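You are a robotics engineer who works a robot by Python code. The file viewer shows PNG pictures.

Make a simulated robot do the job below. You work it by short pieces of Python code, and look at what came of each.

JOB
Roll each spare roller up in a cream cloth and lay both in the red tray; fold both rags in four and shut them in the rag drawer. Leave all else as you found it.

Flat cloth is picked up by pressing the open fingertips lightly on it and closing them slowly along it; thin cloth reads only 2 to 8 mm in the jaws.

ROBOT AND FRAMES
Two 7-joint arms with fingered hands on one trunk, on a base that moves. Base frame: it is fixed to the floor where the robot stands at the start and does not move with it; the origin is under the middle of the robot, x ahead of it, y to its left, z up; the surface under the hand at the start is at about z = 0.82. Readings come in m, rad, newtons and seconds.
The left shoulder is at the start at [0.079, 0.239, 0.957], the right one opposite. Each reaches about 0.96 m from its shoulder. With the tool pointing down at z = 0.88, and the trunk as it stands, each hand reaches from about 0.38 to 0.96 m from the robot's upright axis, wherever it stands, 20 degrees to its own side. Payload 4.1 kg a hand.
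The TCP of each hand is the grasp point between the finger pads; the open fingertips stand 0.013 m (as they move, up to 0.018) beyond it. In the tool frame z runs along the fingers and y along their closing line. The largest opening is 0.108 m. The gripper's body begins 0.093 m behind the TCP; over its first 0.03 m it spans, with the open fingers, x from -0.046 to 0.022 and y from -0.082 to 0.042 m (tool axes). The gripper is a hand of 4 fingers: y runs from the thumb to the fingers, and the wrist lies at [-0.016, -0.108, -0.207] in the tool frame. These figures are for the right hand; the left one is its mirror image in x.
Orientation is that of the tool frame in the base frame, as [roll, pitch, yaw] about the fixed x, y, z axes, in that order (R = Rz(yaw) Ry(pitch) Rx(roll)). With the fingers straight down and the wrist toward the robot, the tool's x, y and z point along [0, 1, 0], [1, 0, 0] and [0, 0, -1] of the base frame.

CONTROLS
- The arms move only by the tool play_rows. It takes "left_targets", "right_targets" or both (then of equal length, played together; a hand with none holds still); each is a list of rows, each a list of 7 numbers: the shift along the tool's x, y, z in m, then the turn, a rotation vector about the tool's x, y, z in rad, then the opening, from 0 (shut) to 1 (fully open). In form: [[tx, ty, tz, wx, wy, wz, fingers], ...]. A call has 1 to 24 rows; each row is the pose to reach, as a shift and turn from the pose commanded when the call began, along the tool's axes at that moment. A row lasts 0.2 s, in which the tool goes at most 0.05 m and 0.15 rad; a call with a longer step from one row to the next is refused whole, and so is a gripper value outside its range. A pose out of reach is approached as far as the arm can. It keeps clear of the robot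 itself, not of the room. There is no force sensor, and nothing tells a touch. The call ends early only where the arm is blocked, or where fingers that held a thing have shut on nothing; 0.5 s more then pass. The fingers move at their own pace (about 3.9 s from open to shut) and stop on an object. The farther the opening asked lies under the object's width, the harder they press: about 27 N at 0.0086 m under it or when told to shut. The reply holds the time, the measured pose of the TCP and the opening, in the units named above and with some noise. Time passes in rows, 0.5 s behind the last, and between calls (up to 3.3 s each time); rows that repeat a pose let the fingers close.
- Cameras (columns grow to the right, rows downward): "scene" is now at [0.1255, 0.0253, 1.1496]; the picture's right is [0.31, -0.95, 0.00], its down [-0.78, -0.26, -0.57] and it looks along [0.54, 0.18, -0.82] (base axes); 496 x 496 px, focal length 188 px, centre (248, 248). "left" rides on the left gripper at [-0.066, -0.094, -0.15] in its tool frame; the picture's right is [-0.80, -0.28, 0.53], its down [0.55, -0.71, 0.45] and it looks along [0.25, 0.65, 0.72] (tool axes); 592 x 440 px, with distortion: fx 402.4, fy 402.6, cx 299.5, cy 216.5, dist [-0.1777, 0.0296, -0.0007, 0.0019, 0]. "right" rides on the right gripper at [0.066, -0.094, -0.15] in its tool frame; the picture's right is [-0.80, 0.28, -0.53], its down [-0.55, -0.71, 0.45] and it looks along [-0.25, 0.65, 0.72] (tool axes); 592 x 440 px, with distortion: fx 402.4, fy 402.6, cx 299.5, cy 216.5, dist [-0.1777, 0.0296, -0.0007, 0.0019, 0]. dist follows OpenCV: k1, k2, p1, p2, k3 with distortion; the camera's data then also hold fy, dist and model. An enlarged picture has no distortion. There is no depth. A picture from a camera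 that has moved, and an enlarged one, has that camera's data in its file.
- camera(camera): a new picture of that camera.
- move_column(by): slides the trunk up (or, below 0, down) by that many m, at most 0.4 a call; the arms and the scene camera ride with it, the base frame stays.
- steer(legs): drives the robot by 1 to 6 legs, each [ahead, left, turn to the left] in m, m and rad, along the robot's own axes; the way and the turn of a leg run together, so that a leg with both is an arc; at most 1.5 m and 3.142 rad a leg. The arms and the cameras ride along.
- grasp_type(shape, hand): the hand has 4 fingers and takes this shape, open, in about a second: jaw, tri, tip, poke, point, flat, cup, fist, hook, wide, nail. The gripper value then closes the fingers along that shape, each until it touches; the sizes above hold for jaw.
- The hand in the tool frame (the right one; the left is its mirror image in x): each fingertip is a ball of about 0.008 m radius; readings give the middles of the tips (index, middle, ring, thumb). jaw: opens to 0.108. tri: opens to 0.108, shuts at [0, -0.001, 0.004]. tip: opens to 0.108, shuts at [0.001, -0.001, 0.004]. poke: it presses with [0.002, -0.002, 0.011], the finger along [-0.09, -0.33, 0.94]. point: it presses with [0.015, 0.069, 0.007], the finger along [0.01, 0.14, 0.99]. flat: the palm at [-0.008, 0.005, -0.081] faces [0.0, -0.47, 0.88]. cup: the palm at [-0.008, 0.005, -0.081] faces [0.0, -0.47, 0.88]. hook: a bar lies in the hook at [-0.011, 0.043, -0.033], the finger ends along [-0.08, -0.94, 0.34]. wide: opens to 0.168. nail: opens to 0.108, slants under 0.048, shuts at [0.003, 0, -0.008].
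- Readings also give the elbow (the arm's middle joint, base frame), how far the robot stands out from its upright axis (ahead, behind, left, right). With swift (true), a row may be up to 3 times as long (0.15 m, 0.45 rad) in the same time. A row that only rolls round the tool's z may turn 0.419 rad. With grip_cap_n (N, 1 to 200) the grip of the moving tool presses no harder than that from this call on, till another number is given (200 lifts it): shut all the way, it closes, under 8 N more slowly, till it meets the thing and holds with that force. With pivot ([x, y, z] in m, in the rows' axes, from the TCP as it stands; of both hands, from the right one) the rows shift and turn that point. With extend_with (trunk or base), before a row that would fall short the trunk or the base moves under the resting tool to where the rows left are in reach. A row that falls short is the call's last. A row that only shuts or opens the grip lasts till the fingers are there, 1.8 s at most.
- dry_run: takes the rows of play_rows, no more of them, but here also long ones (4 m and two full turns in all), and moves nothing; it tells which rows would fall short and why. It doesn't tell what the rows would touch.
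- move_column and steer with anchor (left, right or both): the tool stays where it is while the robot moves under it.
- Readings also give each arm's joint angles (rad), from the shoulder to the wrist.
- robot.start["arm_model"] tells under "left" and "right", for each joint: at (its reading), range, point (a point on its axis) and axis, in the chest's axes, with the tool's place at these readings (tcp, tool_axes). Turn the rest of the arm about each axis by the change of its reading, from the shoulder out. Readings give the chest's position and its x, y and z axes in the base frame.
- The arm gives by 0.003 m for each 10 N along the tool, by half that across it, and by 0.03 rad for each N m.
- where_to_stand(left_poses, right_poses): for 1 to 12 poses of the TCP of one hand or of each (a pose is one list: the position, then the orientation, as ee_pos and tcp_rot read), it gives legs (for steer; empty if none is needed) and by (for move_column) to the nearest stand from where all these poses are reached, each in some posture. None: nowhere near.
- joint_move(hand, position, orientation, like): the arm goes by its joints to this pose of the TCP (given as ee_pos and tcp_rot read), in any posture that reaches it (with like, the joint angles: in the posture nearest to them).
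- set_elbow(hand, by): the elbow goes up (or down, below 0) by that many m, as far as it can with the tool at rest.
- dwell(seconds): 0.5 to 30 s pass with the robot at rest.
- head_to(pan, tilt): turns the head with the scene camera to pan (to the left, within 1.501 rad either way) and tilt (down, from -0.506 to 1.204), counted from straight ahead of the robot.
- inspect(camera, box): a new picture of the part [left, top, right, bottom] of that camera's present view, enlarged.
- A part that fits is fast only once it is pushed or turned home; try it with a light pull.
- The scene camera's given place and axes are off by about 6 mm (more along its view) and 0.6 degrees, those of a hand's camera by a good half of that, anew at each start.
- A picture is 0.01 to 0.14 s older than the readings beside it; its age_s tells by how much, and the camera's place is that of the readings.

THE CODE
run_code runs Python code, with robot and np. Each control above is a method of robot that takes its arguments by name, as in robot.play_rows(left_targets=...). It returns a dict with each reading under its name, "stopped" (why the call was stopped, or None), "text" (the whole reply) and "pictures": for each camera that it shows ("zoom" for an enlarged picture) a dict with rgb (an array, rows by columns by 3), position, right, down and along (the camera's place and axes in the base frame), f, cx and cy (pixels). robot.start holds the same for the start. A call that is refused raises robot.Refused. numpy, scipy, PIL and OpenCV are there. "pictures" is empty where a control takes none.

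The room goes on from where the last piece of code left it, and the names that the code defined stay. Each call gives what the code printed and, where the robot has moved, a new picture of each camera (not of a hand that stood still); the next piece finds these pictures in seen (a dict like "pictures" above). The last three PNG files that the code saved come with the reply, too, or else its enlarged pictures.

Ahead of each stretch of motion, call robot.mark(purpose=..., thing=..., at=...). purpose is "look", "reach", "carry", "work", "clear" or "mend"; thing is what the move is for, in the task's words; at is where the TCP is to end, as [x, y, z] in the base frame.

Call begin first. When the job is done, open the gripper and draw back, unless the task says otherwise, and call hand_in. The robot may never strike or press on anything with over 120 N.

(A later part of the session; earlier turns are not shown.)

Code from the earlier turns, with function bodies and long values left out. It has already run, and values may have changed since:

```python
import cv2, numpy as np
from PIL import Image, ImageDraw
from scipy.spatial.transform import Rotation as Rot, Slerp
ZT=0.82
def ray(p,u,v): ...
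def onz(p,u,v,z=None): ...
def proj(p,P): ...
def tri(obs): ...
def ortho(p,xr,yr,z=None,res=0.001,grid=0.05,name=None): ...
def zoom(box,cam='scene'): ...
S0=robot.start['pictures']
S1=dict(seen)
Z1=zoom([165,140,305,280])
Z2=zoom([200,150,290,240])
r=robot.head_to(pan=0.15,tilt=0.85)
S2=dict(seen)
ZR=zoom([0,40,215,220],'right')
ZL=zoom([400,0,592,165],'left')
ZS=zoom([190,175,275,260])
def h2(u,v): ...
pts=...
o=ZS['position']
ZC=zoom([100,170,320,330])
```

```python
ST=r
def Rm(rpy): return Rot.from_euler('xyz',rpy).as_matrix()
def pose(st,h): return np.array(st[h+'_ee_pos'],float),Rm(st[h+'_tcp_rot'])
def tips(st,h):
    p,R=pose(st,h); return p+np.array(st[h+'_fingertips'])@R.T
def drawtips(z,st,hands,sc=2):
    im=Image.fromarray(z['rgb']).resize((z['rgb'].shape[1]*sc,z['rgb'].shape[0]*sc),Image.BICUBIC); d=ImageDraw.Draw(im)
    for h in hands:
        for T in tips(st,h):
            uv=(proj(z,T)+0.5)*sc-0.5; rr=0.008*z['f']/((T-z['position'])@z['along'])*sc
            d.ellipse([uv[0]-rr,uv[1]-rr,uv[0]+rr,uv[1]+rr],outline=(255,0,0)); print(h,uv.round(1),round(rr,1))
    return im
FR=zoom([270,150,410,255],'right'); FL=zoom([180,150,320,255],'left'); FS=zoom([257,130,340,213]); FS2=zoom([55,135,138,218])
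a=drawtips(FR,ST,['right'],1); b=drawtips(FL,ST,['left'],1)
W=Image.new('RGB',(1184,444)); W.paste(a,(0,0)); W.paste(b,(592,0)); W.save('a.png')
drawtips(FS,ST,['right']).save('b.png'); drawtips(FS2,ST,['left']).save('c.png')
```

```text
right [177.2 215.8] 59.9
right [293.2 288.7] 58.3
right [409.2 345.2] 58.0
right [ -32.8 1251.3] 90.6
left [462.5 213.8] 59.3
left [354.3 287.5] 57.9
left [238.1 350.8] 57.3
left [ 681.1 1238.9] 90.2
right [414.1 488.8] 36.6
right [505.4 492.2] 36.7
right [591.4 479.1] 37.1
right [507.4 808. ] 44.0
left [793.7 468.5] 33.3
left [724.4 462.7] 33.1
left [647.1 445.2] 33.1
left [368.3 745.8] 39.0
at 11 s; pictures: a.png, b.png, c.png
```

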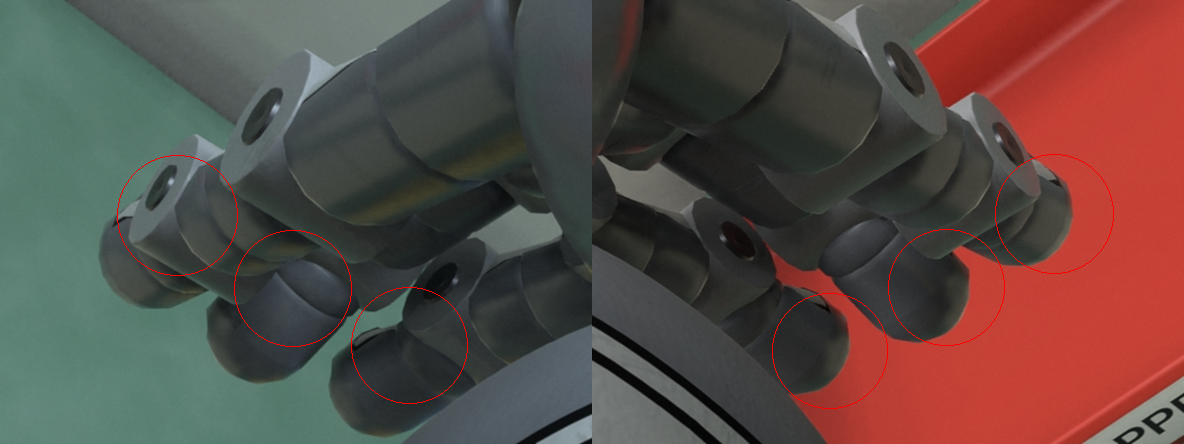

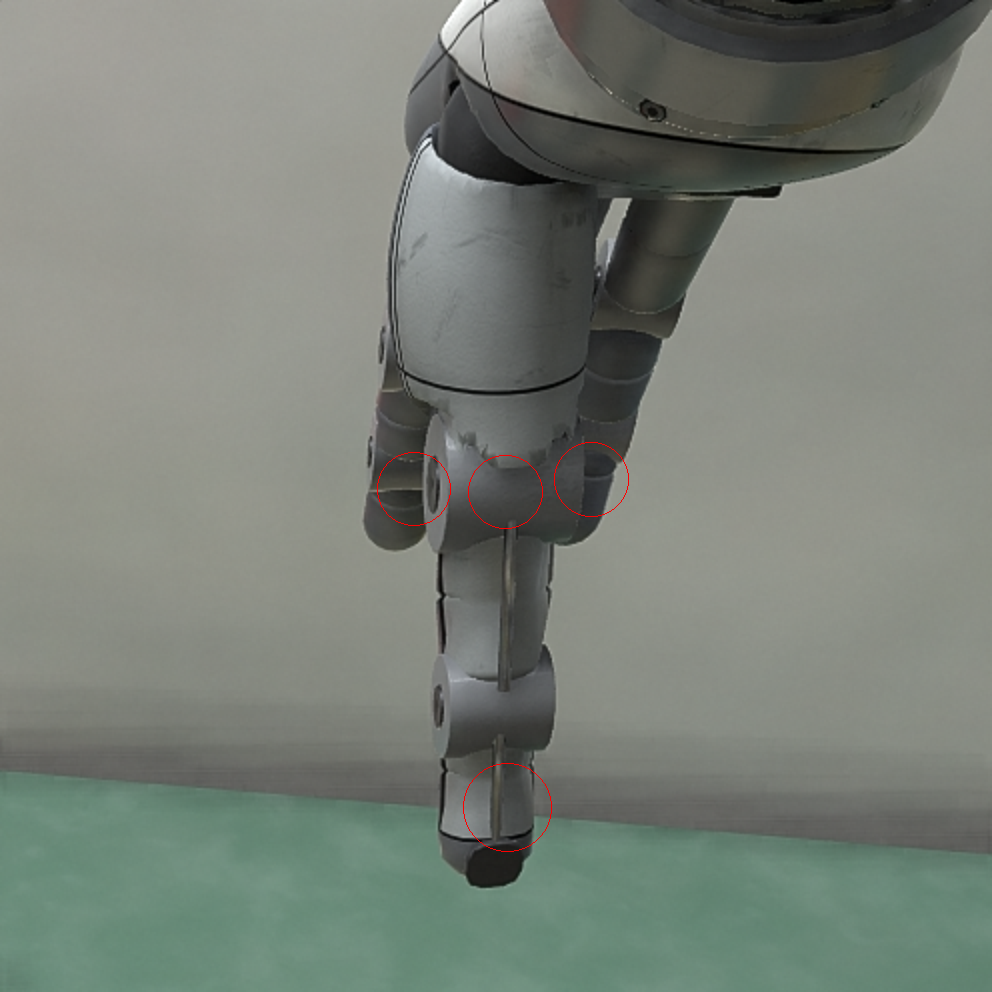

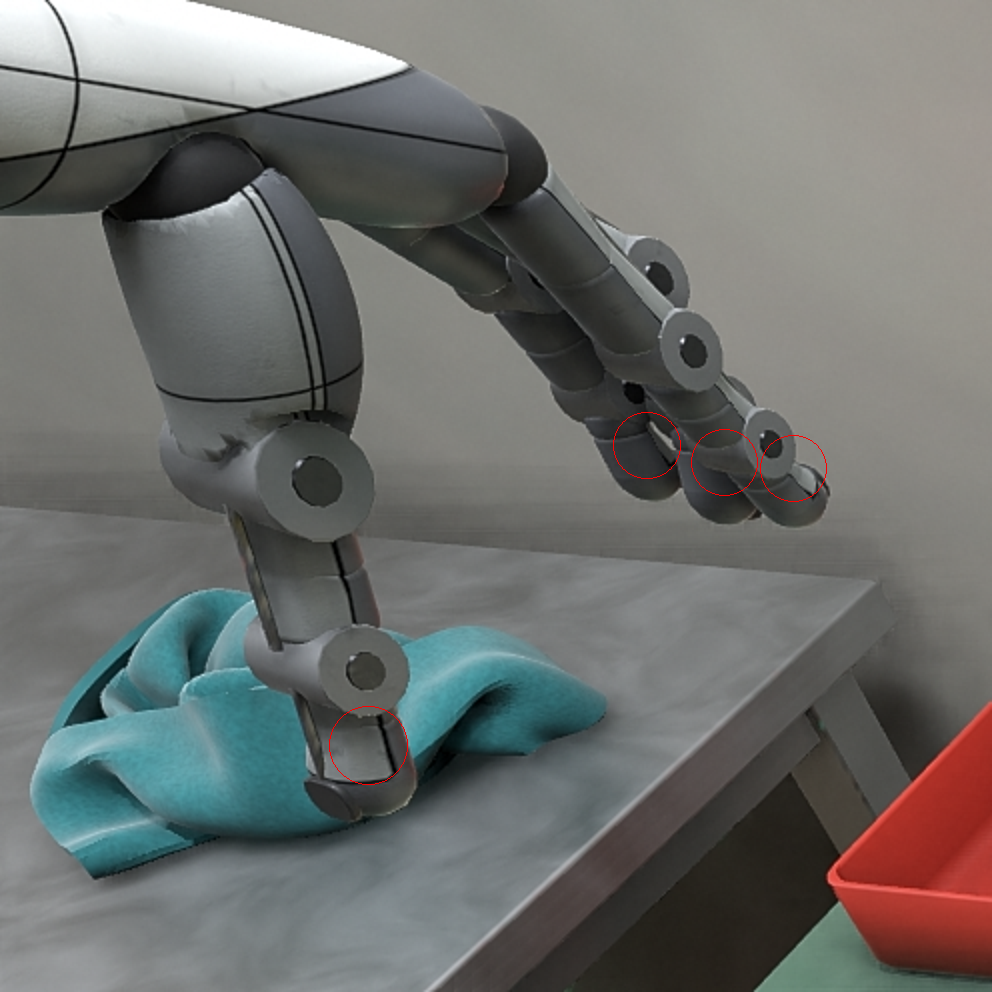

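```python
from scipy.optimize import least_squares
from scipy import ndimage as ndi
CAL={'scene':np.zeros(6),'left':np.zeros(6),'right':np.zeros(6)}
def fix(p,cam,c=None):
    c=CAL[cam] if c is None else c
    B=np.stack([p['right'],p['down'],p['along']],1).astype(float)
    U,_,Vt=np.linalg.svd(B); B=U@Vt
    B2=B@Rot.from_rotvec(c[3:]).as_matrix()
    q=dict(p); q['position']=np.array(p['position'])+B@c[:3]; q['right'],q['down'],q['along']=B2.T
    return q
C0={'1NR':(0.476,0.488),'1NL':(0.496,0.789),'1FL':(0.817,0.761),'1FR':(0.796,0.461),'2NR':(0.497,0.846),'2NL':(0.518,1.146),'2FL':(0.837,1.117),'2FR':(0.818,0.818)}
def find_corner(p,key):
    c=np.array(C0[key]); R=0.035; res=0.0005
    im=ortho(p,(c[0]-R,c[0]+R),(c[1]-R,c[1]+R),res=res,grid=0).astype(float)
    uv=proj(p,np.array([c[0],c[1],ZT])); h,w=p['rgb'].shape[:2]
    if not(8<uv[0]<w-8 and 8<uv[1]<h-8): return None
    r_=im[...,0]; lo,hi=np.percentile(r_,10),np.percentile(r_,92)
    if hi-lo<50: return None
    m=r_>(lo+hi)/2; lab,n=ndi.label(m); k=1+np.argmax(ndi.sum(m,lab,range(1,n+1))); m=lab==k
    cs=cv2.findContours(m.astype(np.uint8),cv2.RETR_EXTERNAL,cv2.CHAIN_APPROX_NONE)[0][0][:,0].astype(float)
    P=np.stack([c[0]+R-cs[:,1]*res,c[1]+R-cs[:,0]*res],1)
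    sx=1 if key[1]=='F' else -1; sy=1 if key[2]=='L' else -1
    q=P[np.argmax(P@np.array([sx,sy]))]; d=(q-P)*np.array([sx,sy])
    e1=P[(d[:,0]>0.006)&(d[:,0]<0.02)&(abs(d[:,1])<0.006)]; e2=P[(d[:,1]>0.006)&(d[:,1]<0.02)&(abs(d[:,0])<0.006)]
    if len(e1)<15 or len(e2)<15: return None
    a=np.polyfit(e1[:,0],e1[:,1],1); b=np.polyfit(e2[:,1],e2[:,0],1)
    x=(b[0]*a[1]+b[1])/(1-a[0]*b[0]); y=a[0]*x+a[1]
    x+=sx*res/2; y+=sy*res/2
    return proj(p,np.array([x,y,ZT])),(x-c[0],y-c[1])
views=[('S0s',S0['scene'],'scene'),('S0l',S0['left'],'left'),('S1l',S1['left'],'left'),('Z1',Z1,'scene'),('Z2',Z2,'scene'),('S2l',S2['left'],'left'),('S2r',S2['right'],'right'),('ZR',ZR,'right'),('ZL',ZL,'left'),('ZS',ZS,'scene'),('ZC',ZC,'scene')]
OBS=[]
for n,p,cam in views:
    for k in C0:
        try: f=find_corner(p,k)
        except Exception as e: f=None
        if f is not None:
            print(n,k,f[0].round(1),np.round(f[1],4)); OBS.append((n,p,cam,k,f[0]))
```

```text
S0s 1NR [134.1 177.5] [-0.0056 -0.0037]
S0s 1NL [ 59.8 156.3] [-0.0068 -0.0071]
S0s 1FL [132.5 116.1] [-0.0008 -0.0054]
S0s 1FR [195.1 130.1] [-0.0087 -0.0075]
S0s 2NR [ 47.4 152.9] [-0.0053 -0.0086]
S0s 2FL [ 69.5 104.1] [-0.0032 -0.0095]
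S0l 1FR [261.6  96.7] [0.0169 0.0016]
S1l 1FR [362.2 206.6] [0.0131 0.0004]
S1l 2FL [ 89.  366.8] [0.0122 0.0145]
Z1 1NR [263.4 431.7] [-0.0053 -0.0057]
Z1 1NL [135.9 316.7] [-0.0051 -0.0075]
Z1 1FL [305.2 242.1] [-0.0038 -0.0082]
Z1 1FR [442.6 326.8] [-0.0037 -0.0081]
Z1 2NR [115. 300.] [-0.005  -0.0081]
Z1 2NL [ 30.9 222.9] [-0.0044 -0.0099]
Z1 2FL [185.4 170.5] [-0.0043 -0.009 ]
Z1 2FR [282.5 230. ] [-0.005  -0.0097]
Z2 1FL [281.7 321.6] [-0.0038 -0.008 ]
Z2 2FL [ 96.2 210.3] [-0.004 -0.01 ]
Z2 2FR [246.5 302.9] [-0.0051 -0.01  ]
S2l 1FL [544.2 132.4] [0.0352 0.0353]
S2l 2FL [348.7 275.2] [0.014  0.0058]
S2l 2FR [542.5 151. ] [ 0.0135 -0.0004]
S2r 1FL [ 63.1 203.2] [-0.0013  0.0008]
S2r 1FR [253.4 323.4] [-0.0001 -0.002 ]
S2r 2FR [ 26.8 180.3] [-0.0014  0.0002]
ZR 2FR [127.3 353.3] [-0.0019 -0.0003]
ZL 1FL [471.3 340.2] [0.0136 0.0002]
ZL 2FR [429.1 366.1] [ 0.0141 -0.0335]
ZS 1FL [260.  351.8] [-0.0008 -0.0002]
ZS 2FR [187.2 346.7] [-0.0014 -0.0013]
ZC 1NR [464.1 400.6] [-0.0018 -0.0002]
ZC 1NL [254.1 368.3] [-0.0013  0.0006]
ZC 1FL [303.1 214.6] [-0.0001  0.0006]
ZC 1FR [459.6 232.5] [ 0.0003 -0.0004]
ZC 2NR [216.8 363.9] [-0.0004 -0.    ]
ZC 2NL [ 30.9 334.8] [-0.0005  0.0002]
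ZC 2FL [131.7 195.9] [0.0016 0.0009]
ZC 2FR [275.1 212.8] [-0.0011 -0.0008]
at 11 s; pictures: none, as the robot has not moved
```

```python
OB=[o for o in OBS if (o[0],o[3]) not in [('S2l','1FL'),('ZL','2FR'),('S0s','1NL'),('S0s','2NR'),('S0s','2FL'),('S0s','1FL'),('S0s','1FR'),('S0s','1NR')]]
TR=tips(ST,'right'); TL=tips(ST,'left')
TIPOBS=[(FR,'right',TR[0],(150,258)),(FR,'right',TR[1],(258,332)),(FR,'right',TR[2],(381,385)),
 (FL,'left',TL[0],(430,214)),(FL,'left',TL[1],(326,291)),(FL,'left',TL[2],(205,344)),
 (FS,'scene',TR[0],h2(395,518)),(FS,'scene',TR[2],h2(573,513)),(FS,'scene',TR[3],h2(487,843)),
 (FS2,'scene',TL[0],h2(797,496)),(FS2,'scene',TL[1],h2(720,492)),(FS2,'scene',TL[2],h2(648,468)),(FS2,'scene',TL[3],h2(372,782))]
keys=list(C0); fk=['r1L','r1R','r2L','r2R','rackFR','rackFL']
def unpack(x):
    cal={'scene':x[0:6],'left':x[6:12],'right':x[12:18]}
    return cal,x[18],x[19:22],x[22:38].reshape(8,2),x[38:38+18].reshape(6,3),x[56]
def resid(x):
    cal,zt,bo,cs,F,dz=unpack(x); R=[]
    R+=list(x[0:3]/0.004)+list(x[3:6]/0.007)+list(x[6:9]/0.003)+list(x[9:12]/0.005)+list(x[12:15]/0.003)+list(x[15:18]/0.005)
    R+=[(zt-0.82)/0.004,bo[0]/0.005,bo[1]/0.005,bo[2]/0.004,dz/0.001]
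    for n,p,cam,k,uv in OB:
        P=np.array([*cs[keys.index(k)],zt+0.001])
        if n in('S0s','S0l','S1l','Z1','Z2'):
            P=Rot.from_rotvec([0,0,bo[2]]).apply(P)+np.array([bo[0],bo[1],0])
        q=fix(p,cam,cal[cam]); dist=(P-q['position'])@q['along']
        R+=list((proj(q,P)-uv)/q['f']*dist/0.001)
    for i,k in enumerate(fk):
        for z,cam,uv in zip((ZR,ZL,ZS),('right','left','scene'),pts[k]):
            q=fix(z,cam,cal[cam]); dist=(F[i]-q['position'])@q['along']
            R+=list((proj(q,F[i])-np.array(h2(*uv)))/q['f']*dist/0.001)
    for z,cam,T,uv in TIPOBS:
        q=fix(z,cam,cal[cam]); T=T+np.array([0,0,dz]); dist=(T-q['position'])@q['along']
        R+=list((proj(q,T)-np.array(uv))/q['f']*dist/0.001)
    return np.array(R)
x0=np.r_[np.zeros(18),0.82,0,0,0,np.array([C0[k] for k in keys]).ravel(),np.array([[.92,.9,.85],[.91,.68,.85],[.97,.89,.85],[.96,.67,.85],[.88,.7,.82],[.88,.88,.82]]).ravel(),0]
sol=least_squares(resid,x0,loss='soft_l1')
cal,zt,bo,cs,F,dz=unpack(sol.x)
print(cal,zt,bo,dz); print(dict(zip(keys,cs))); print(dict(zip(fk,F))); print(np.round(sol.fun,1))
print(np.sqrt(np.diag(np.linalg.inv(sol.jac.T@sol.jac)))[[18,38,39,40]])
```

```text
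{'scene': array([ 0.0032, -0.0038, -0.0027,  0.0032, -0.0007, -0.0008]), 'left': array([ 0.0036, -0.0001, -0.0001, -0.002 ,  0.0034,  0.0025]), 'right': array([ 0.0033, -0.0056,  0.0024, -0.0009,  0.0034,  0.0024])} 0.8210526244077299 [-0.0014 -0.      0.0001] -0.0002890390269078301
{'1NR': array([0.4786, 0.4847]), '1NL': array([0.4991, 0.7877]), '1FL': array([0.8243, 0.7598]), '1FR': array([0.8033, 0.4567]), '2NR': array([0.5006, 0.8445]), '2NL': array([0.522 , 1.1466]), '2FL': array([0.8451, 1.1187]), '2FR': array([0.8246, 0.816 ])}
{'r1L': array([0.9222, 0.8933, 0.8534]), 'r1R': array([0.9081, 0.6746, 0.8537]), 'r2L': array([0.9757, 0.8891, 0.8535]), 'r2R': array([0.9644, 0.6698, 0.853 ]), 'rackFR': array([0.8778, 0.6958, 0.8198]), 'rackFL': array([0.8864, 0.875 , 0.822 ])}
[ 0.8 -1.  -0.7  0.5 -0.1 -0.1  1.2 -0.  -0.  -0.4  0.7  0.5  1.1 -1.9  0.8 -0.2  0.7  0.5  0.3 -0.3 -0.   0.  -0.3  0.2 -0.1  0.   0.1 -0.1 -0.4
  0.4  0.2  0.  -0.2 -0.5  0.1 -0.2 -0.3  0.4 -0.2 -0.   0.   0.6  0.4 -0.2 -0.  -0.3  0.2 -0.3  0.2 -0.2 -0.2 -0.6  0.3  0.4  0.1  0.3 -0.3 -0.
 -0.4  0.1  0.3  0.  -0.2  0.2 -0.5 -0.4 -0.5 -0.2 -0.5 -0.4  0.3  0.   0.1  0.3  0.   0.2  0.3 -0.2  0.4  0.  -0.   0.2  0.7  0.2 -0.2  0.2 -0.1
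  0.3  0.7  0.  -0.5  0.3  0.7 -0.1  0.1 -0.4 -0.4  0.1 -0.7  0.6  1.5  0.4 -0.4 -0.3  2.4 -0.6 -0.6 -0.1 -0.2 -0.3  0.1 -0.2 -0.4  0.1  0.2 -0.1
 -0.2 -0.   0.   0.3  0.1 -0.6 -0.2  0.7 -0.4 -0.   0.   0.1 -0.3 -0.3 -0.7  0.4  0.8  0.7  0.6  0.2 -0.3  0.  -0.2 -0.9  0.3  1.1 -0.2 -0.   1.5
 -0.4 -1.3]
[0.002  0.0026 0.0012 0.0024]
at 11 s; pictures: none, as the robot has not moved
```

```python
CAL=dict(cal); ZT=0.821
BETA=-0.061; RB=Rot.from_rotvec([0,0,BETA]).as_matrix()
def W_(u,v,z): return RB@np.array([u,v,z],float)
def B_(P): return RB.T@np.asarray(P,float)
D0=np.array([[0,1,0],[1,0,0],[0,0,-1.]]).T
def ori(yaw=0,tilt=0,roll=0):
    # bench-frame orientation, degrees: tilt>0 points the fingers away, roll>0 points them to the left
    return Rot.from_euler('z',yaw,degrees=True).as_matrix()@Rot.from_euler('x',roll,degrees=True).as_matrix()@Rot.from_euler('y',-tilt,degrees=True).as_matrix()@D0
GW=0.108
CMD={}
def sync(st,hands=('left','right'),grip=False):
    for h in hands:
        p,R=pose(st,h); g=CMD[h][2] if (h in CMD and not grip) else min(1,st[h+'_grip_width']/GW)
        CMD[h]=(RB.T@p,RB.T@R,g)
sync(ST,grip=True); CMD['left']=(*CMD['left'][:2],1.0); CMD['right']=(*CMD['right'][:2],1.0)
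def slerp(Ra,Rb,t): return Ra@Rot.from_rotvec(Rot.from_matrix(Ra.T@Rb).as_rotvec()*t).as_matrix()
def ease(t,mode):
    if mode=='both': return 0.5*t+0.5*(0.5-0.5*np.cos(np.pi*t))
    if mode=='out': return 0.4*t+0.6*np.sin(np.pi/2*t)
    if mode=='in': return 0.4*t+0.6*(1-np.cos(np.pi/2*t))
    return t
class Path:
    def __init__(s,h,start=None): s.h=h; s.rows=[]; s.cur=start or CMD[h]
    def to(s,p=None,R=None,g=None,n=None,via=(),e='both',d=None,gend=1.0,rend=1.0,v=0.04):
        p0,R0,g0=s.cur
        p=p0 if p is None else np.asarray(p,float)
        if d is not None: p=p+np.asarray(d,float)
        R=R0 if R is None else R; g=g0 if g is None else g
        ctl=np.array([p0,*[np.asarray(q,float) for q in via],p])
        def bez(t):
            c=ctl.copy()
            while len(c)>1: c=c[:-1]*(1-t)+c[1:]*t
            return c[0]
        ts=np.linspace(0,1,101); P=np.array([bez(t) for t in ts]); L=np.r_[0,np.cumsum(np.linalg.norm(np.diff(P,axis=0),axis=1))]
        ang=np.linalg.norm(Rot.from_matrix(R0.T@R).as_rotvec())
        k=1.3 if e!='lin' else 1.0
        if n is None: n=int(max(1,np.ceil(k*L[-1]/v),np.ceil(k*ang/rend/0.14)))
        for i in range(1,n+1):
            t=ease(i/n,e)
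            q=bez(np.interp(t*L[-1],L,ts)) if L[-1]>1e-9 else p
            s.rows.append((q,slerp(R0,R,min(1,t/rend)),g0+(g-g0)*min(1,i/n/gend)))
        s.cur=s.rows[-1]; return s
    def add(s,p,R=None,g=None):
        s.cur=(np.asarray(p,float),s.cur[1] if R is None else R,s.cur[2] if g is None else g); s.rows.append(s.cur); return s
    def hold(s,n,g=None):
        for i in range(n): s.add(s.cur[0],None,g)
        return s
def torows(h,rows,base=None):
    p0,R0,_=base or CMD[h]
    return [[*map(float,R0.T@(p-p0)),*map(float,Rot.from_matrix(R0.T@R).as_rotvec()),float(np.clip(g,0,1))] for p,R,g in rows]
def pad(paths):
    n=max(len(p.rows) for p in paths)
    for p in paths: p.hold(n-len(p.rows))
    return n
def dry(*paths):
    n=pad(paths); idx=list(range(n)) if n<=24 else sorted(set(np.linspace(0,n-1,24).round().astype(int)))
    r=robot.dry_run(**{p.h+'_targets':torows(p.h,[p.rows[i] for i in idx]) for p in paths}); print(n,'rows;',r['text'][:900]); return r
def status(st=None,hands=('left','right')):
    st=st or ST
    for h in hands:
        p,R=pose(st,h); c=CMD[h]
        print(h,'at',B_(p),'err mm',((B_(p)-c[0])*1000).round(1),'rot',Rot.from_matrix((RB.T@R)@c[1].T).as_rotvec().round(3),'w',st[h+'_grip_width'],'q',st[h+'_joint angles'],'elbow',B_(st[h+'_elbow']).round(2))
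def run(*paths,quiet=False,**kw):
    global ST
    n=pad(paths); k=int(np.ceil(n/24)); cuts=np.linspace(0,n,k+1).round().astype(int)
    for a,b in zip(cuts[:-1],cuts[1:]):
        r=robot.play_rows(**{p.h+'_targets':torows(p.h,p.rows[a:b]) for p in paths},**kw); ST=r
        for p in paths: CMD[p.h]=p.rows[b-1]
        extra=[l for l in r['text'].split('\n') if not l.startswith(('t:','left_','right_','trunk travel','robot x','stands out','chest ','head pan'))]
        if extra: print('NOTE:',extra)
        if r['stopped']:
            print('STOPPED',r['stopped']); status(r,[p.h for p in paths]); sync(r,[p.h for p in paths]); return False
    if not quiet: print('t',ST['t'],'chest z',ST['chest position'][2]); status(ST,[p.h for p in paths])
    return True
def mark(purpose,thing,p): robot.mark(purpose=purpose,thing=thing,at=[float(a) for a in W_(*p)])
def cam(c='scene'): 
    return bfix(robot.camera(camera=c)['pictures'][c],c)
def bfix(p,c):
    q=fix(p,c)
    for k in('position','right','down','along'): q[k]=RB.T@q[k]
    return q
def bz(box,c='scene'): return bfix(zoom(box,c),c)
def btips(h,st=None): return tips(st or ST,h)@RB
def look(ur,vr,c='scene',z=None,m=4):
    p=cam(c); z=ZT if z is None else z
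    uv=proj(p,np.array([[u,v,zz] for u in ur for v in vr for zz in (z,z+0.04)])); h,w=p['rgb'].shape[:2]
    lo=np.maximum(uv.min(0)-m,0); hi=np.minimum(uv.max(0)+m,[w,h])
    return bz([lo[0],lo[1],hi[0],hi[1]],c)
def save(p,name,sc=2):
    a=p['rgb'] if isinstance(p,dict) else p
    Image.fromarray(a).resize((int(a.shape[1]*sc),int(a.shape[0]*sc)),Image.BICUBIC).save(name)
CB={k:B_([*c,ZT]) for k,c in zip(keys,cs)}; FB={k:B_(f) for k,f in zip(fk,F)}
print(CB); print(FB); print(CMD); print(B_([*ST['robot x, y, heading'][:2],0]),B_(ST['chest position']))
rc1=(FB['r1L']+FB['r1R'])/2; print(rc1)
Rg=ori(0,20)
L=Path('left').to(rc1+[-0.02,-0.004,0.07],Rg,0.05/GW,via=[rc1+[-0.08,0.02,0.2]],n=16).to(rc1+[0,-0.004,0])
Rr=Path('right').to([0.50,0.36,1.0],ori(15,0),0.036/GW,n=16)
dry(L,Rr)
```

```text
{'1NR': array([0.4481, 0.513 , 0.821 ]), '1NL': array([0.4502, 0.8167, 0.821 ]), '1FL': array([0.7764, 0.8087, 0.821 ]), '1FR': array([0.774 , 0.5048, 0.821 ]), '2NR': array([0.4482, 0.8734, 0.821 ]), '2NL': array([0.4511, 1.1763, 0.821 ]), '2FL': array([0.7753, 1.1681, 0.821 ]), '2FR': array([0.7733, 0.8647, 0.821 ])}
{'r1L': array([0.866 , 0.9479, 0.8534]), 'r1R': array([0.8653, 0.7287, 0.8537]), 'r2L': array([0.9197, 0.947 , 0.8535]), 'r2R': array([0.9218, 0.7274, 0.853 ]), 'rackFR': array([0.8337, 0.748 , 0.8198]), 'rackFL': array([0.8314, 0.9274, 0.822 ])}
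{'left': (array([0.5893, 1.1084, 1.1449]), array([[-0.0002,  1.    , -0.0036],
       [ 1.    ,  0.0002, -0.002 ],
       [-0.002 , -0.0036, -1.    ]]), 1.0), 'right': (array([0.6212, 0.6118, 1.1752]), array([[-0.0002,  1.    , -0.0016],
       [ 1.    ,  0.0002, -0.002 ],
       [-0.002 , -0.0016, -1.    ]]), 1.0)}
[0.0531 0.6484 0.    ] [0.0646 0.6502 1.2054]
[0.8657 0.8383 0.8536]
19 rows; every row is in reach
left fingertips at the last pose, as now bent (base frame): [[0.972, 0.767, 0.872], [0.974, 0.786, 0.873], [0.974, 0.804, 0.876], [0.858, 0.79, 0.832]]
right fingertips at the last pose, as now bent (base frame): [[0.578, 0.349, 0.997], [0.583, 0.331, 0.997], [0.586, 0.313, 1.001], [0.461, 0.309, 0.999]]
at 11 s; pictures: scene
```

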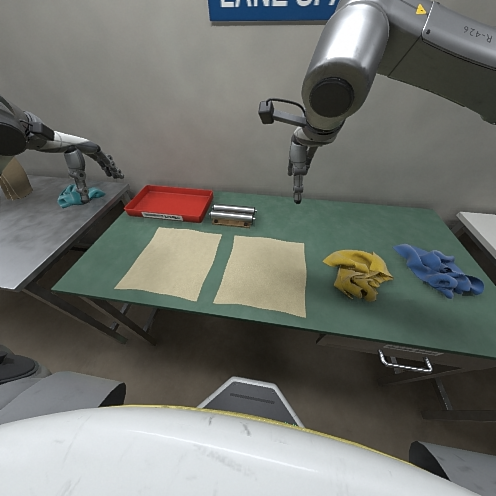

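```python
mark('reach','first spare roller',rc1)
L=Path('left').to(rc1+[-0.008,-0.004,0.045],Rg,0.05/GW,via=[rc1+[-0.07,0.02,0.2]],n=16)
Rr=Path('right').to([0.50,0.38,0.96],ori(15,0),0.036/GW,n=16,via=[[0.56,0.42,1.12]])
run(L,Rr)
print(ST['left_fingertips'],ST['right_fingertips']); print(btips('left'))
def overlay(p,lines=(),pts_=(),hands=(),sc=2,name=None):
    im=Image.fromarray(p['rgb']).resize((int(p['rgb'].shape[1]*sc),int(p['rgb'].shape[0]*sc)),Image.BICUBIC); d=ImageDraw.Draw(im)
    f=lambda P:(proj(p,P)+0.5)*sc-0.5
    for a,b in lines:
        uv=f(np.linspace(a,b,12)); d.line([tuple(q) for q in uv],fill=(255,0,255))
    for P in pts_:
        uv=f(np.array(P)); d.ellipse([uv[0]-3,uv[1]-3,uv[0]+3,uv[1]+3],outline=(255,255,0))
    for h in hands:
        for T in btips(h):
            uv=f(T); rr=0.008*p['f']/((T-p['position'])@p['along'])*sc
            if rr>0: d.ellipse([uv[0]-rr,uv[1]-rr,uv[0]+rr,uv[1]+rr],outline=(255,0,0))
    if name: im.save(name)
    return im
overlay(cam('left'),[(FB['r1L'],FB['r1R']),(FB['r2L'],FB['r2R'])],[FB[k] for k in FB],['left'],name='a.png')
overlay(look((0.8,1.0),(0.7,0.98)),[(FB['r1L'],FB['r1R']),(FB['r2L'],FB['r2R'])],[FB[k] for k in FB],['left'],name='b.png')
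```

```text
NOTE: ["left joints allow a turn about the tool's z of: [2.443, -2.443]", "right joints allow a turn about the tool's z of: [5.585, -0.349]"]
t 14.9 chest z 1.205
left at [0.8567 0.8336 0.9001] err mm [-1.  -0.7  1.5] rot [ 0.002 -0.004  0.004] w 0.0503 q [0.73, 0.569, -0.744, 1.58, 0.117, -1.079, 0.988] elbow [0.41 1.04 0.98]
right at [0.4988 0.3792 0.9609] err mm [-1.2 -0.8  0.9] rot [-0.002 -0.001 -0.001] w 0.0357 q [0.946, 1.607, -1.019, 2.423, -2.119, 0.976, -2.128] elbow [0.26 0.05 1.26]
[[-0.0101, 0.0333, 0.0054], [0.0097, 0.0335, 0.0041], [0.0265, 0.0338, 0.0004], [0.0021, -0.033, 0.0026]] [[0.0083, 0.0258, 0.0041], [-0.0102, 0.0255, 0.0045], [-0.0278, 0.0263, 0.0001], [-0.0017, -0.0258, 0.0035]]
[[0.8898 0.8236 0.9065]
 [0.8895 0.8434 0.9078]
 [0.8884 0.8602 0.9114]
 [0.8266 0.8356 0.8863]]
at 15 s; pictures: scene, right, left, a.png, b.png
```

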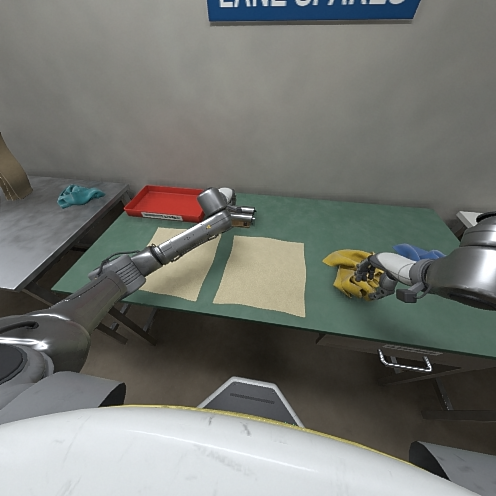

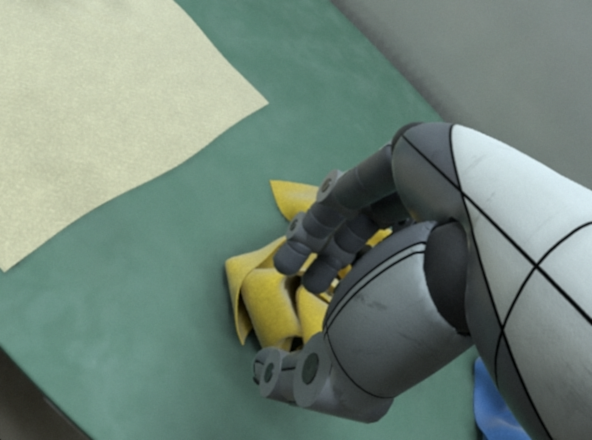

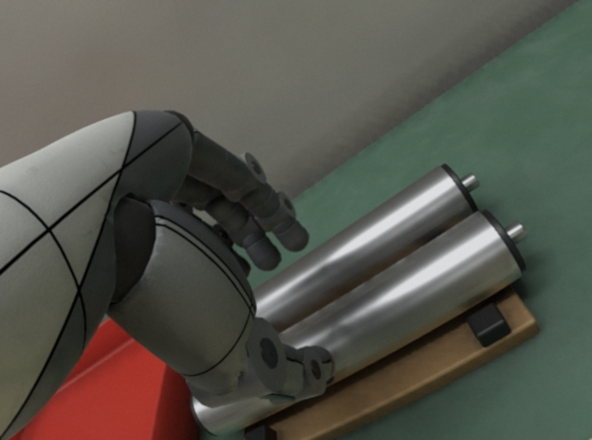

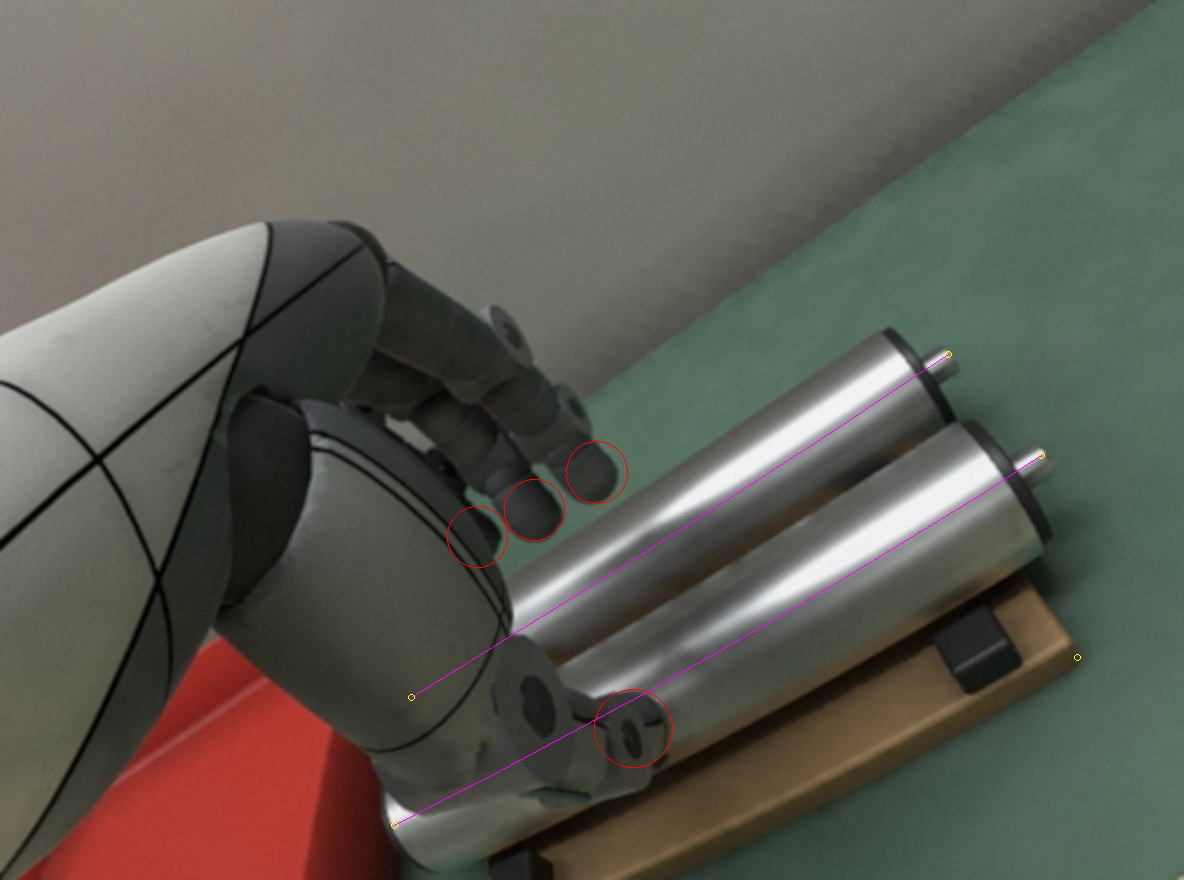

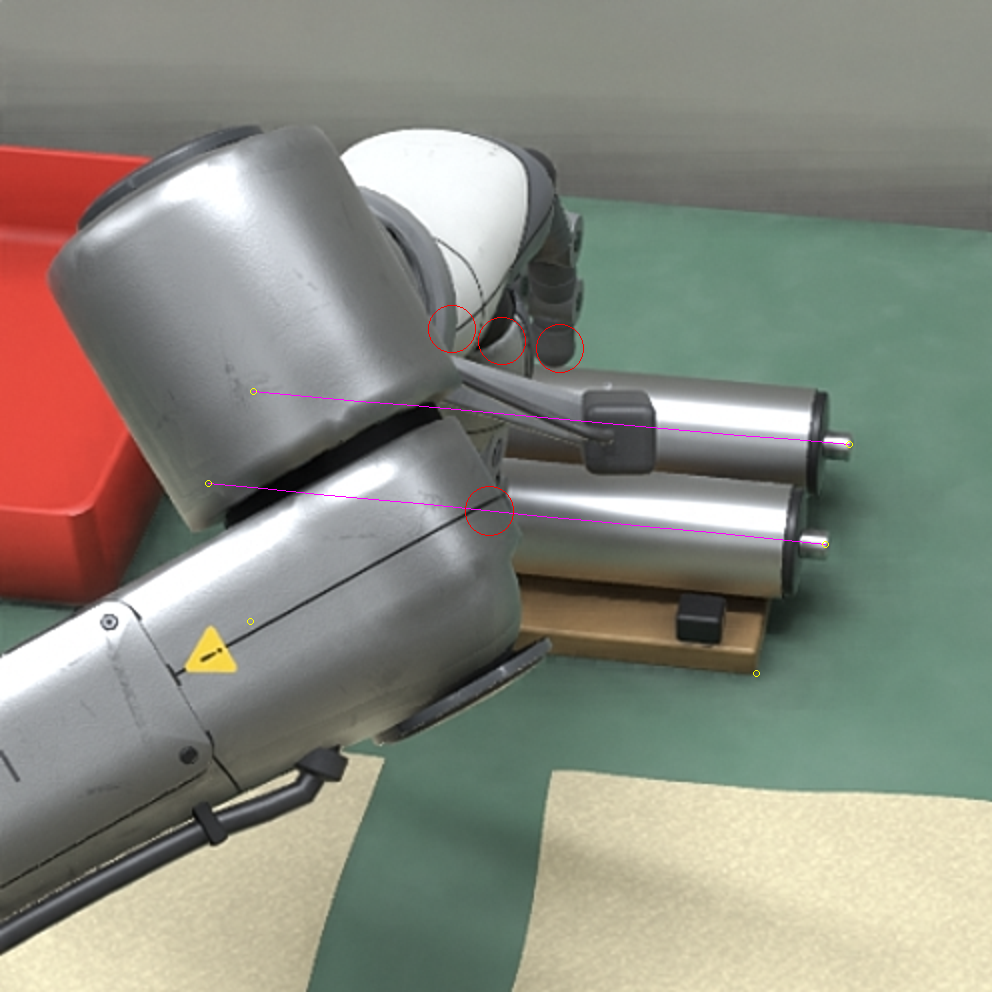

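```python
L=Path('left').to(d=[0.003,0,-0.0425],n=4,e='out').hold(1)
run(L,quiet=True); print(btips('left'))
L=Path('left').hold(1,g=0.028/GW)
run(L,grip_cap_n=25); print(btips('left'))
overlay(cam('left'),[(FB['r1L'],FB['r1R']),(FB['r2L'],FB['r2R'])],[FB[k] for k in FB],['left'],name='a.png')
```

```text
NOTE: ["left joints allow a turn about the tool's z of: [1.047, -2.269]"]
[[0.893  0.8239 0.8635]
 [0.8927 0.8437 0.8649]
 [0.8916 0.8605 0.8685]
 [0.8298 0.8359 0.8434]]
NOTE: ["left joints allow a turn about the tool's z of: [1.047, -2.269]"]
t 17.5 chest z 1.205
left at [0.8601 0.8339 0.8577] err mm [-0.6 -0.4  1.6] rot [ 0.003 -0.002  0.001] w 0.0323 q [0.691, 0.531, -0.756, 1.492, 0.058, -0.988, 1.002] elbow [0.4  1.03 0.97]
[[0.8834 0.825  0.8618]
 [0.8842 0.8433 0.8624]
 [0.8817 0.8619 0.8652]
 [0.8379 0.8352 0.8466]]
at 18 s; pictures: scene, left, a.png
```

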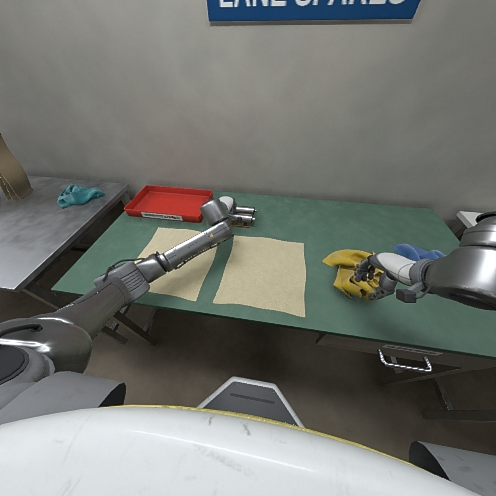

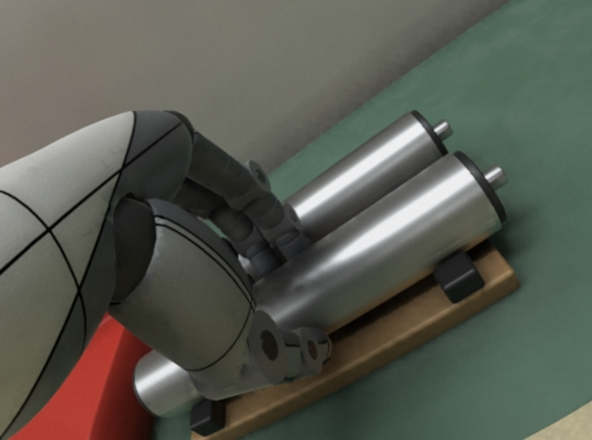

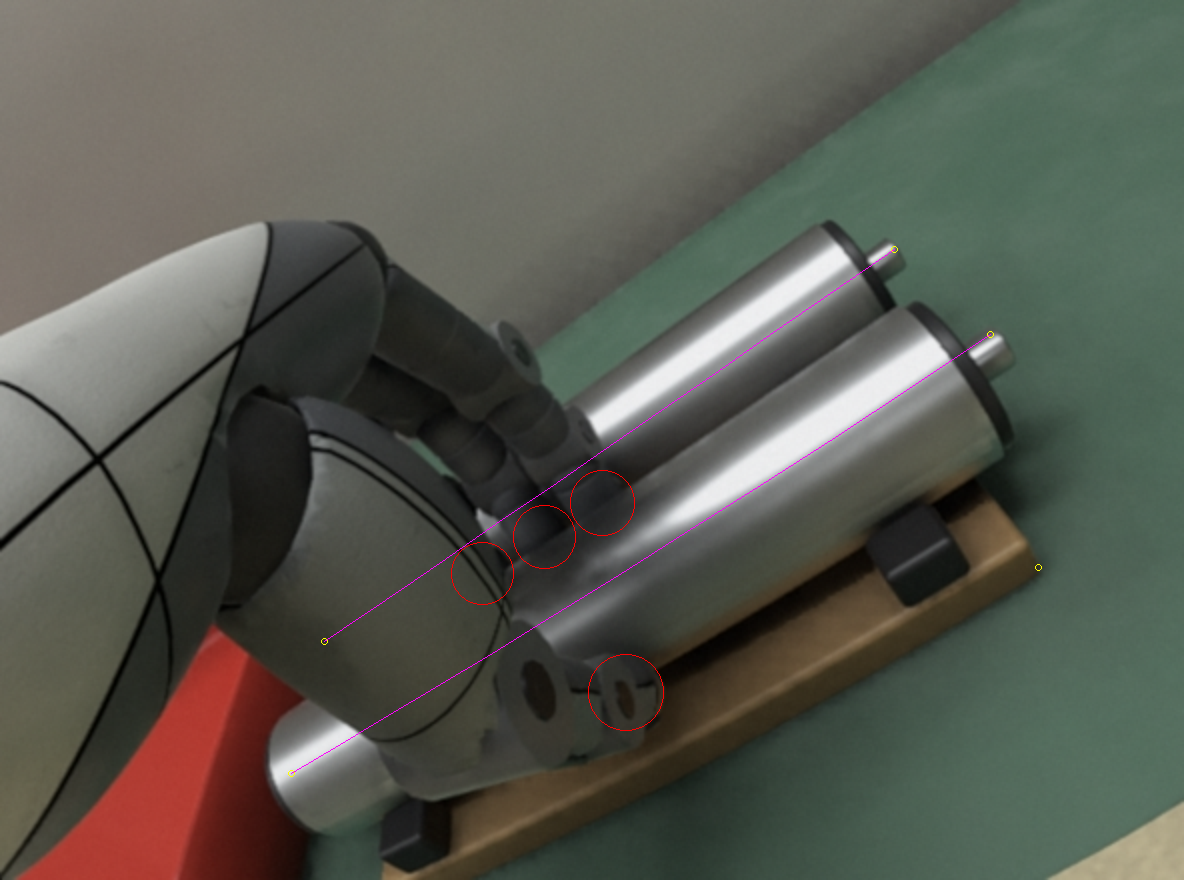

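```python
pl=cam('left'); ps=look((0.8,1.0),(0.7,0.98))
z=bz([330,110,530,290],'left'); save(z,'a.png'); save(ps,'b.png')
def sil(p,uv1,uv2,zc):
    # roller parallel to v: intersect the two tangent rays in the u-z plane
    o,d1=ray(p,*uv1); _,d2=ray(p,*uv2)
    a1=np.arctan2(d1[2],d1[0]); a2=np.arctan2(d2[2],d2[0]); am=(a1+a2)/2
    Lh=(zc-o[2])/np.sin(am); return o[0]+Lh*np.cos(am), Lh*np.sin(abs(a1-a2)/2)*2
print(sil(pl,h2(780,385),h2(860,537),0.8535))
print(sil(ZS if False else bfix(ZS,'scene'),h2(480,434),h2(474,533),0.8535))
```

```text
(np.float64(0.8617546333723152), np.float64(0.037026080017280055))
(np.float64(0.8644566387740192), np.float64(0.03903308753393554))
at 18 s; pictures: a.png, b.png
```

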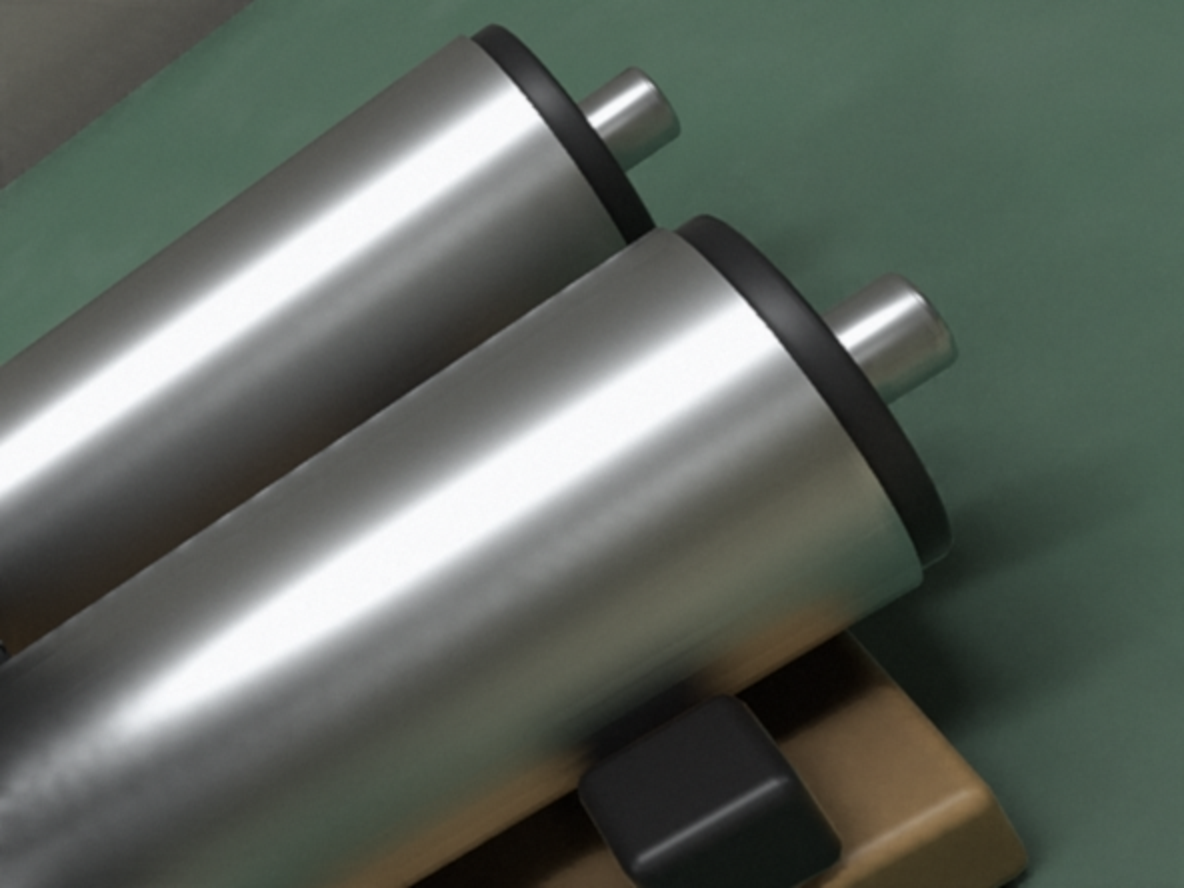

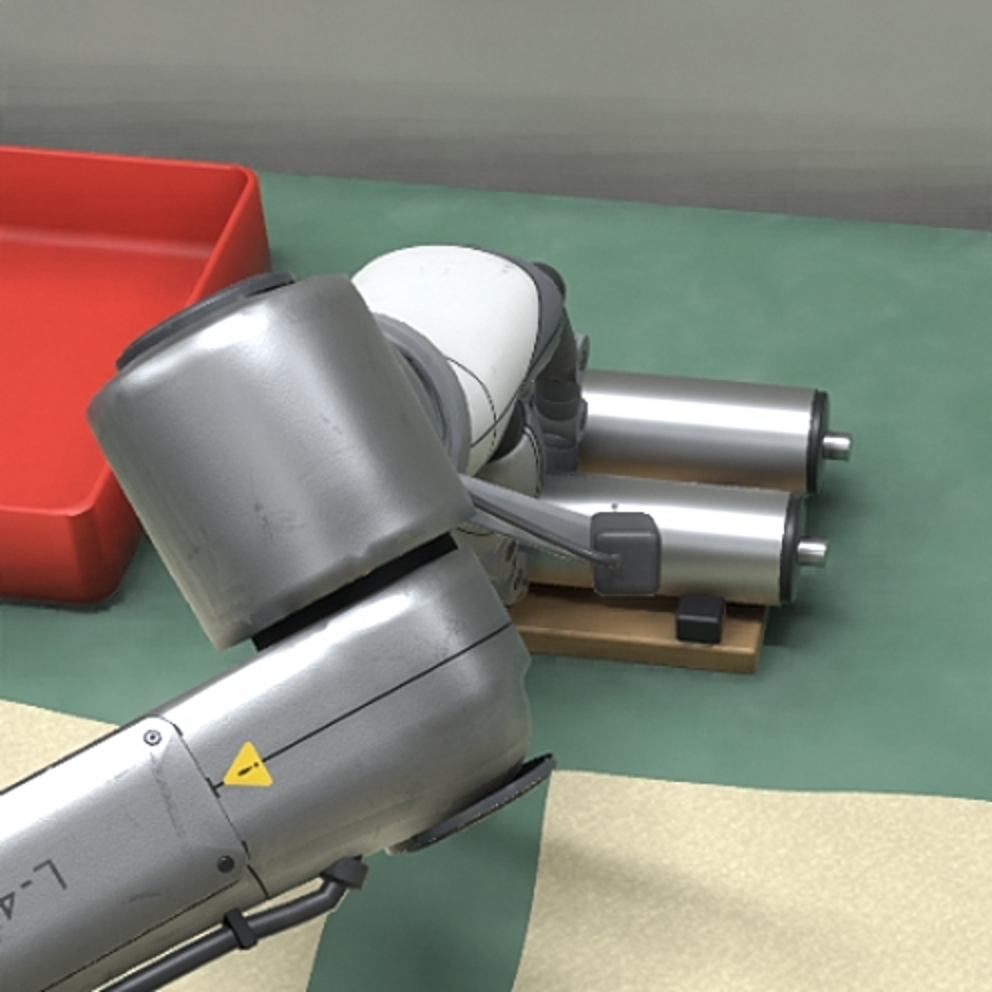

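```python
RR=0.019
pm,Rmz=pose(ST,'left'); pm=B_(pm); Rmz=RB.T@Rmz
roff=Rmz.T@(np.array([0.8615,0.8385,0.853])-pm); print(roff)
Rp=ori(0,8)
tgt=np.array([0.589,0.661,ZT+0.0015+RR]); pp=tgt-Rp@roff
mark('carry','first spare roller',pp)
L=Path('left').to(d=[-0.004,0,0.035],n=3,e='in')
run(L)
if ST['left_grip_width']>0.028:
    L=Path('left').to(pp+[0,0,0.012],Rp,via=[[0.83,0.82,0.95],[0.60,0.67,0.95]],n=13)
    run(L)
pl=cam('left'); save(pl,'a.png'); ps=look((0.43,0.8),(0.48,0.85)); save(ps,'b.png'); pr=cam('right')
```

```text
[ 0.0046 -0.0003  0.0049]
NOTE: ["left joints allow a turn about the tool's z of: [2.443, -2.443]"]
t 18.6 chest z 1.2053
left at [0.8561 0.8341 0.892 ] err mm [-0.5 -0.2  0.9] rot [ 0.002 -0.002  0.004] w 0.0326 q [0.719, 0.565, -0.749, 1.571, 0.105, -1.065, 0.993] elbow [0.41 1.04 0.98]
NOTE: ["left joints allow a turn about the tool's z of: [5.061, -0.524]"]
t 21.7 chest z 1.2052
left at [0.5883 0.6555 0.8594] err mm [-0.2 -0.9  1. ] rot [ 0.003 -0.003 -0.003] w 0.0326 q [0.552, 0.312, -1.063, 2.114, -0.117, -1.789, 1.206] elbow [0.36 0.96 0.9 ]
at 22 s; pictures: scene, left, a.png, b.png
```

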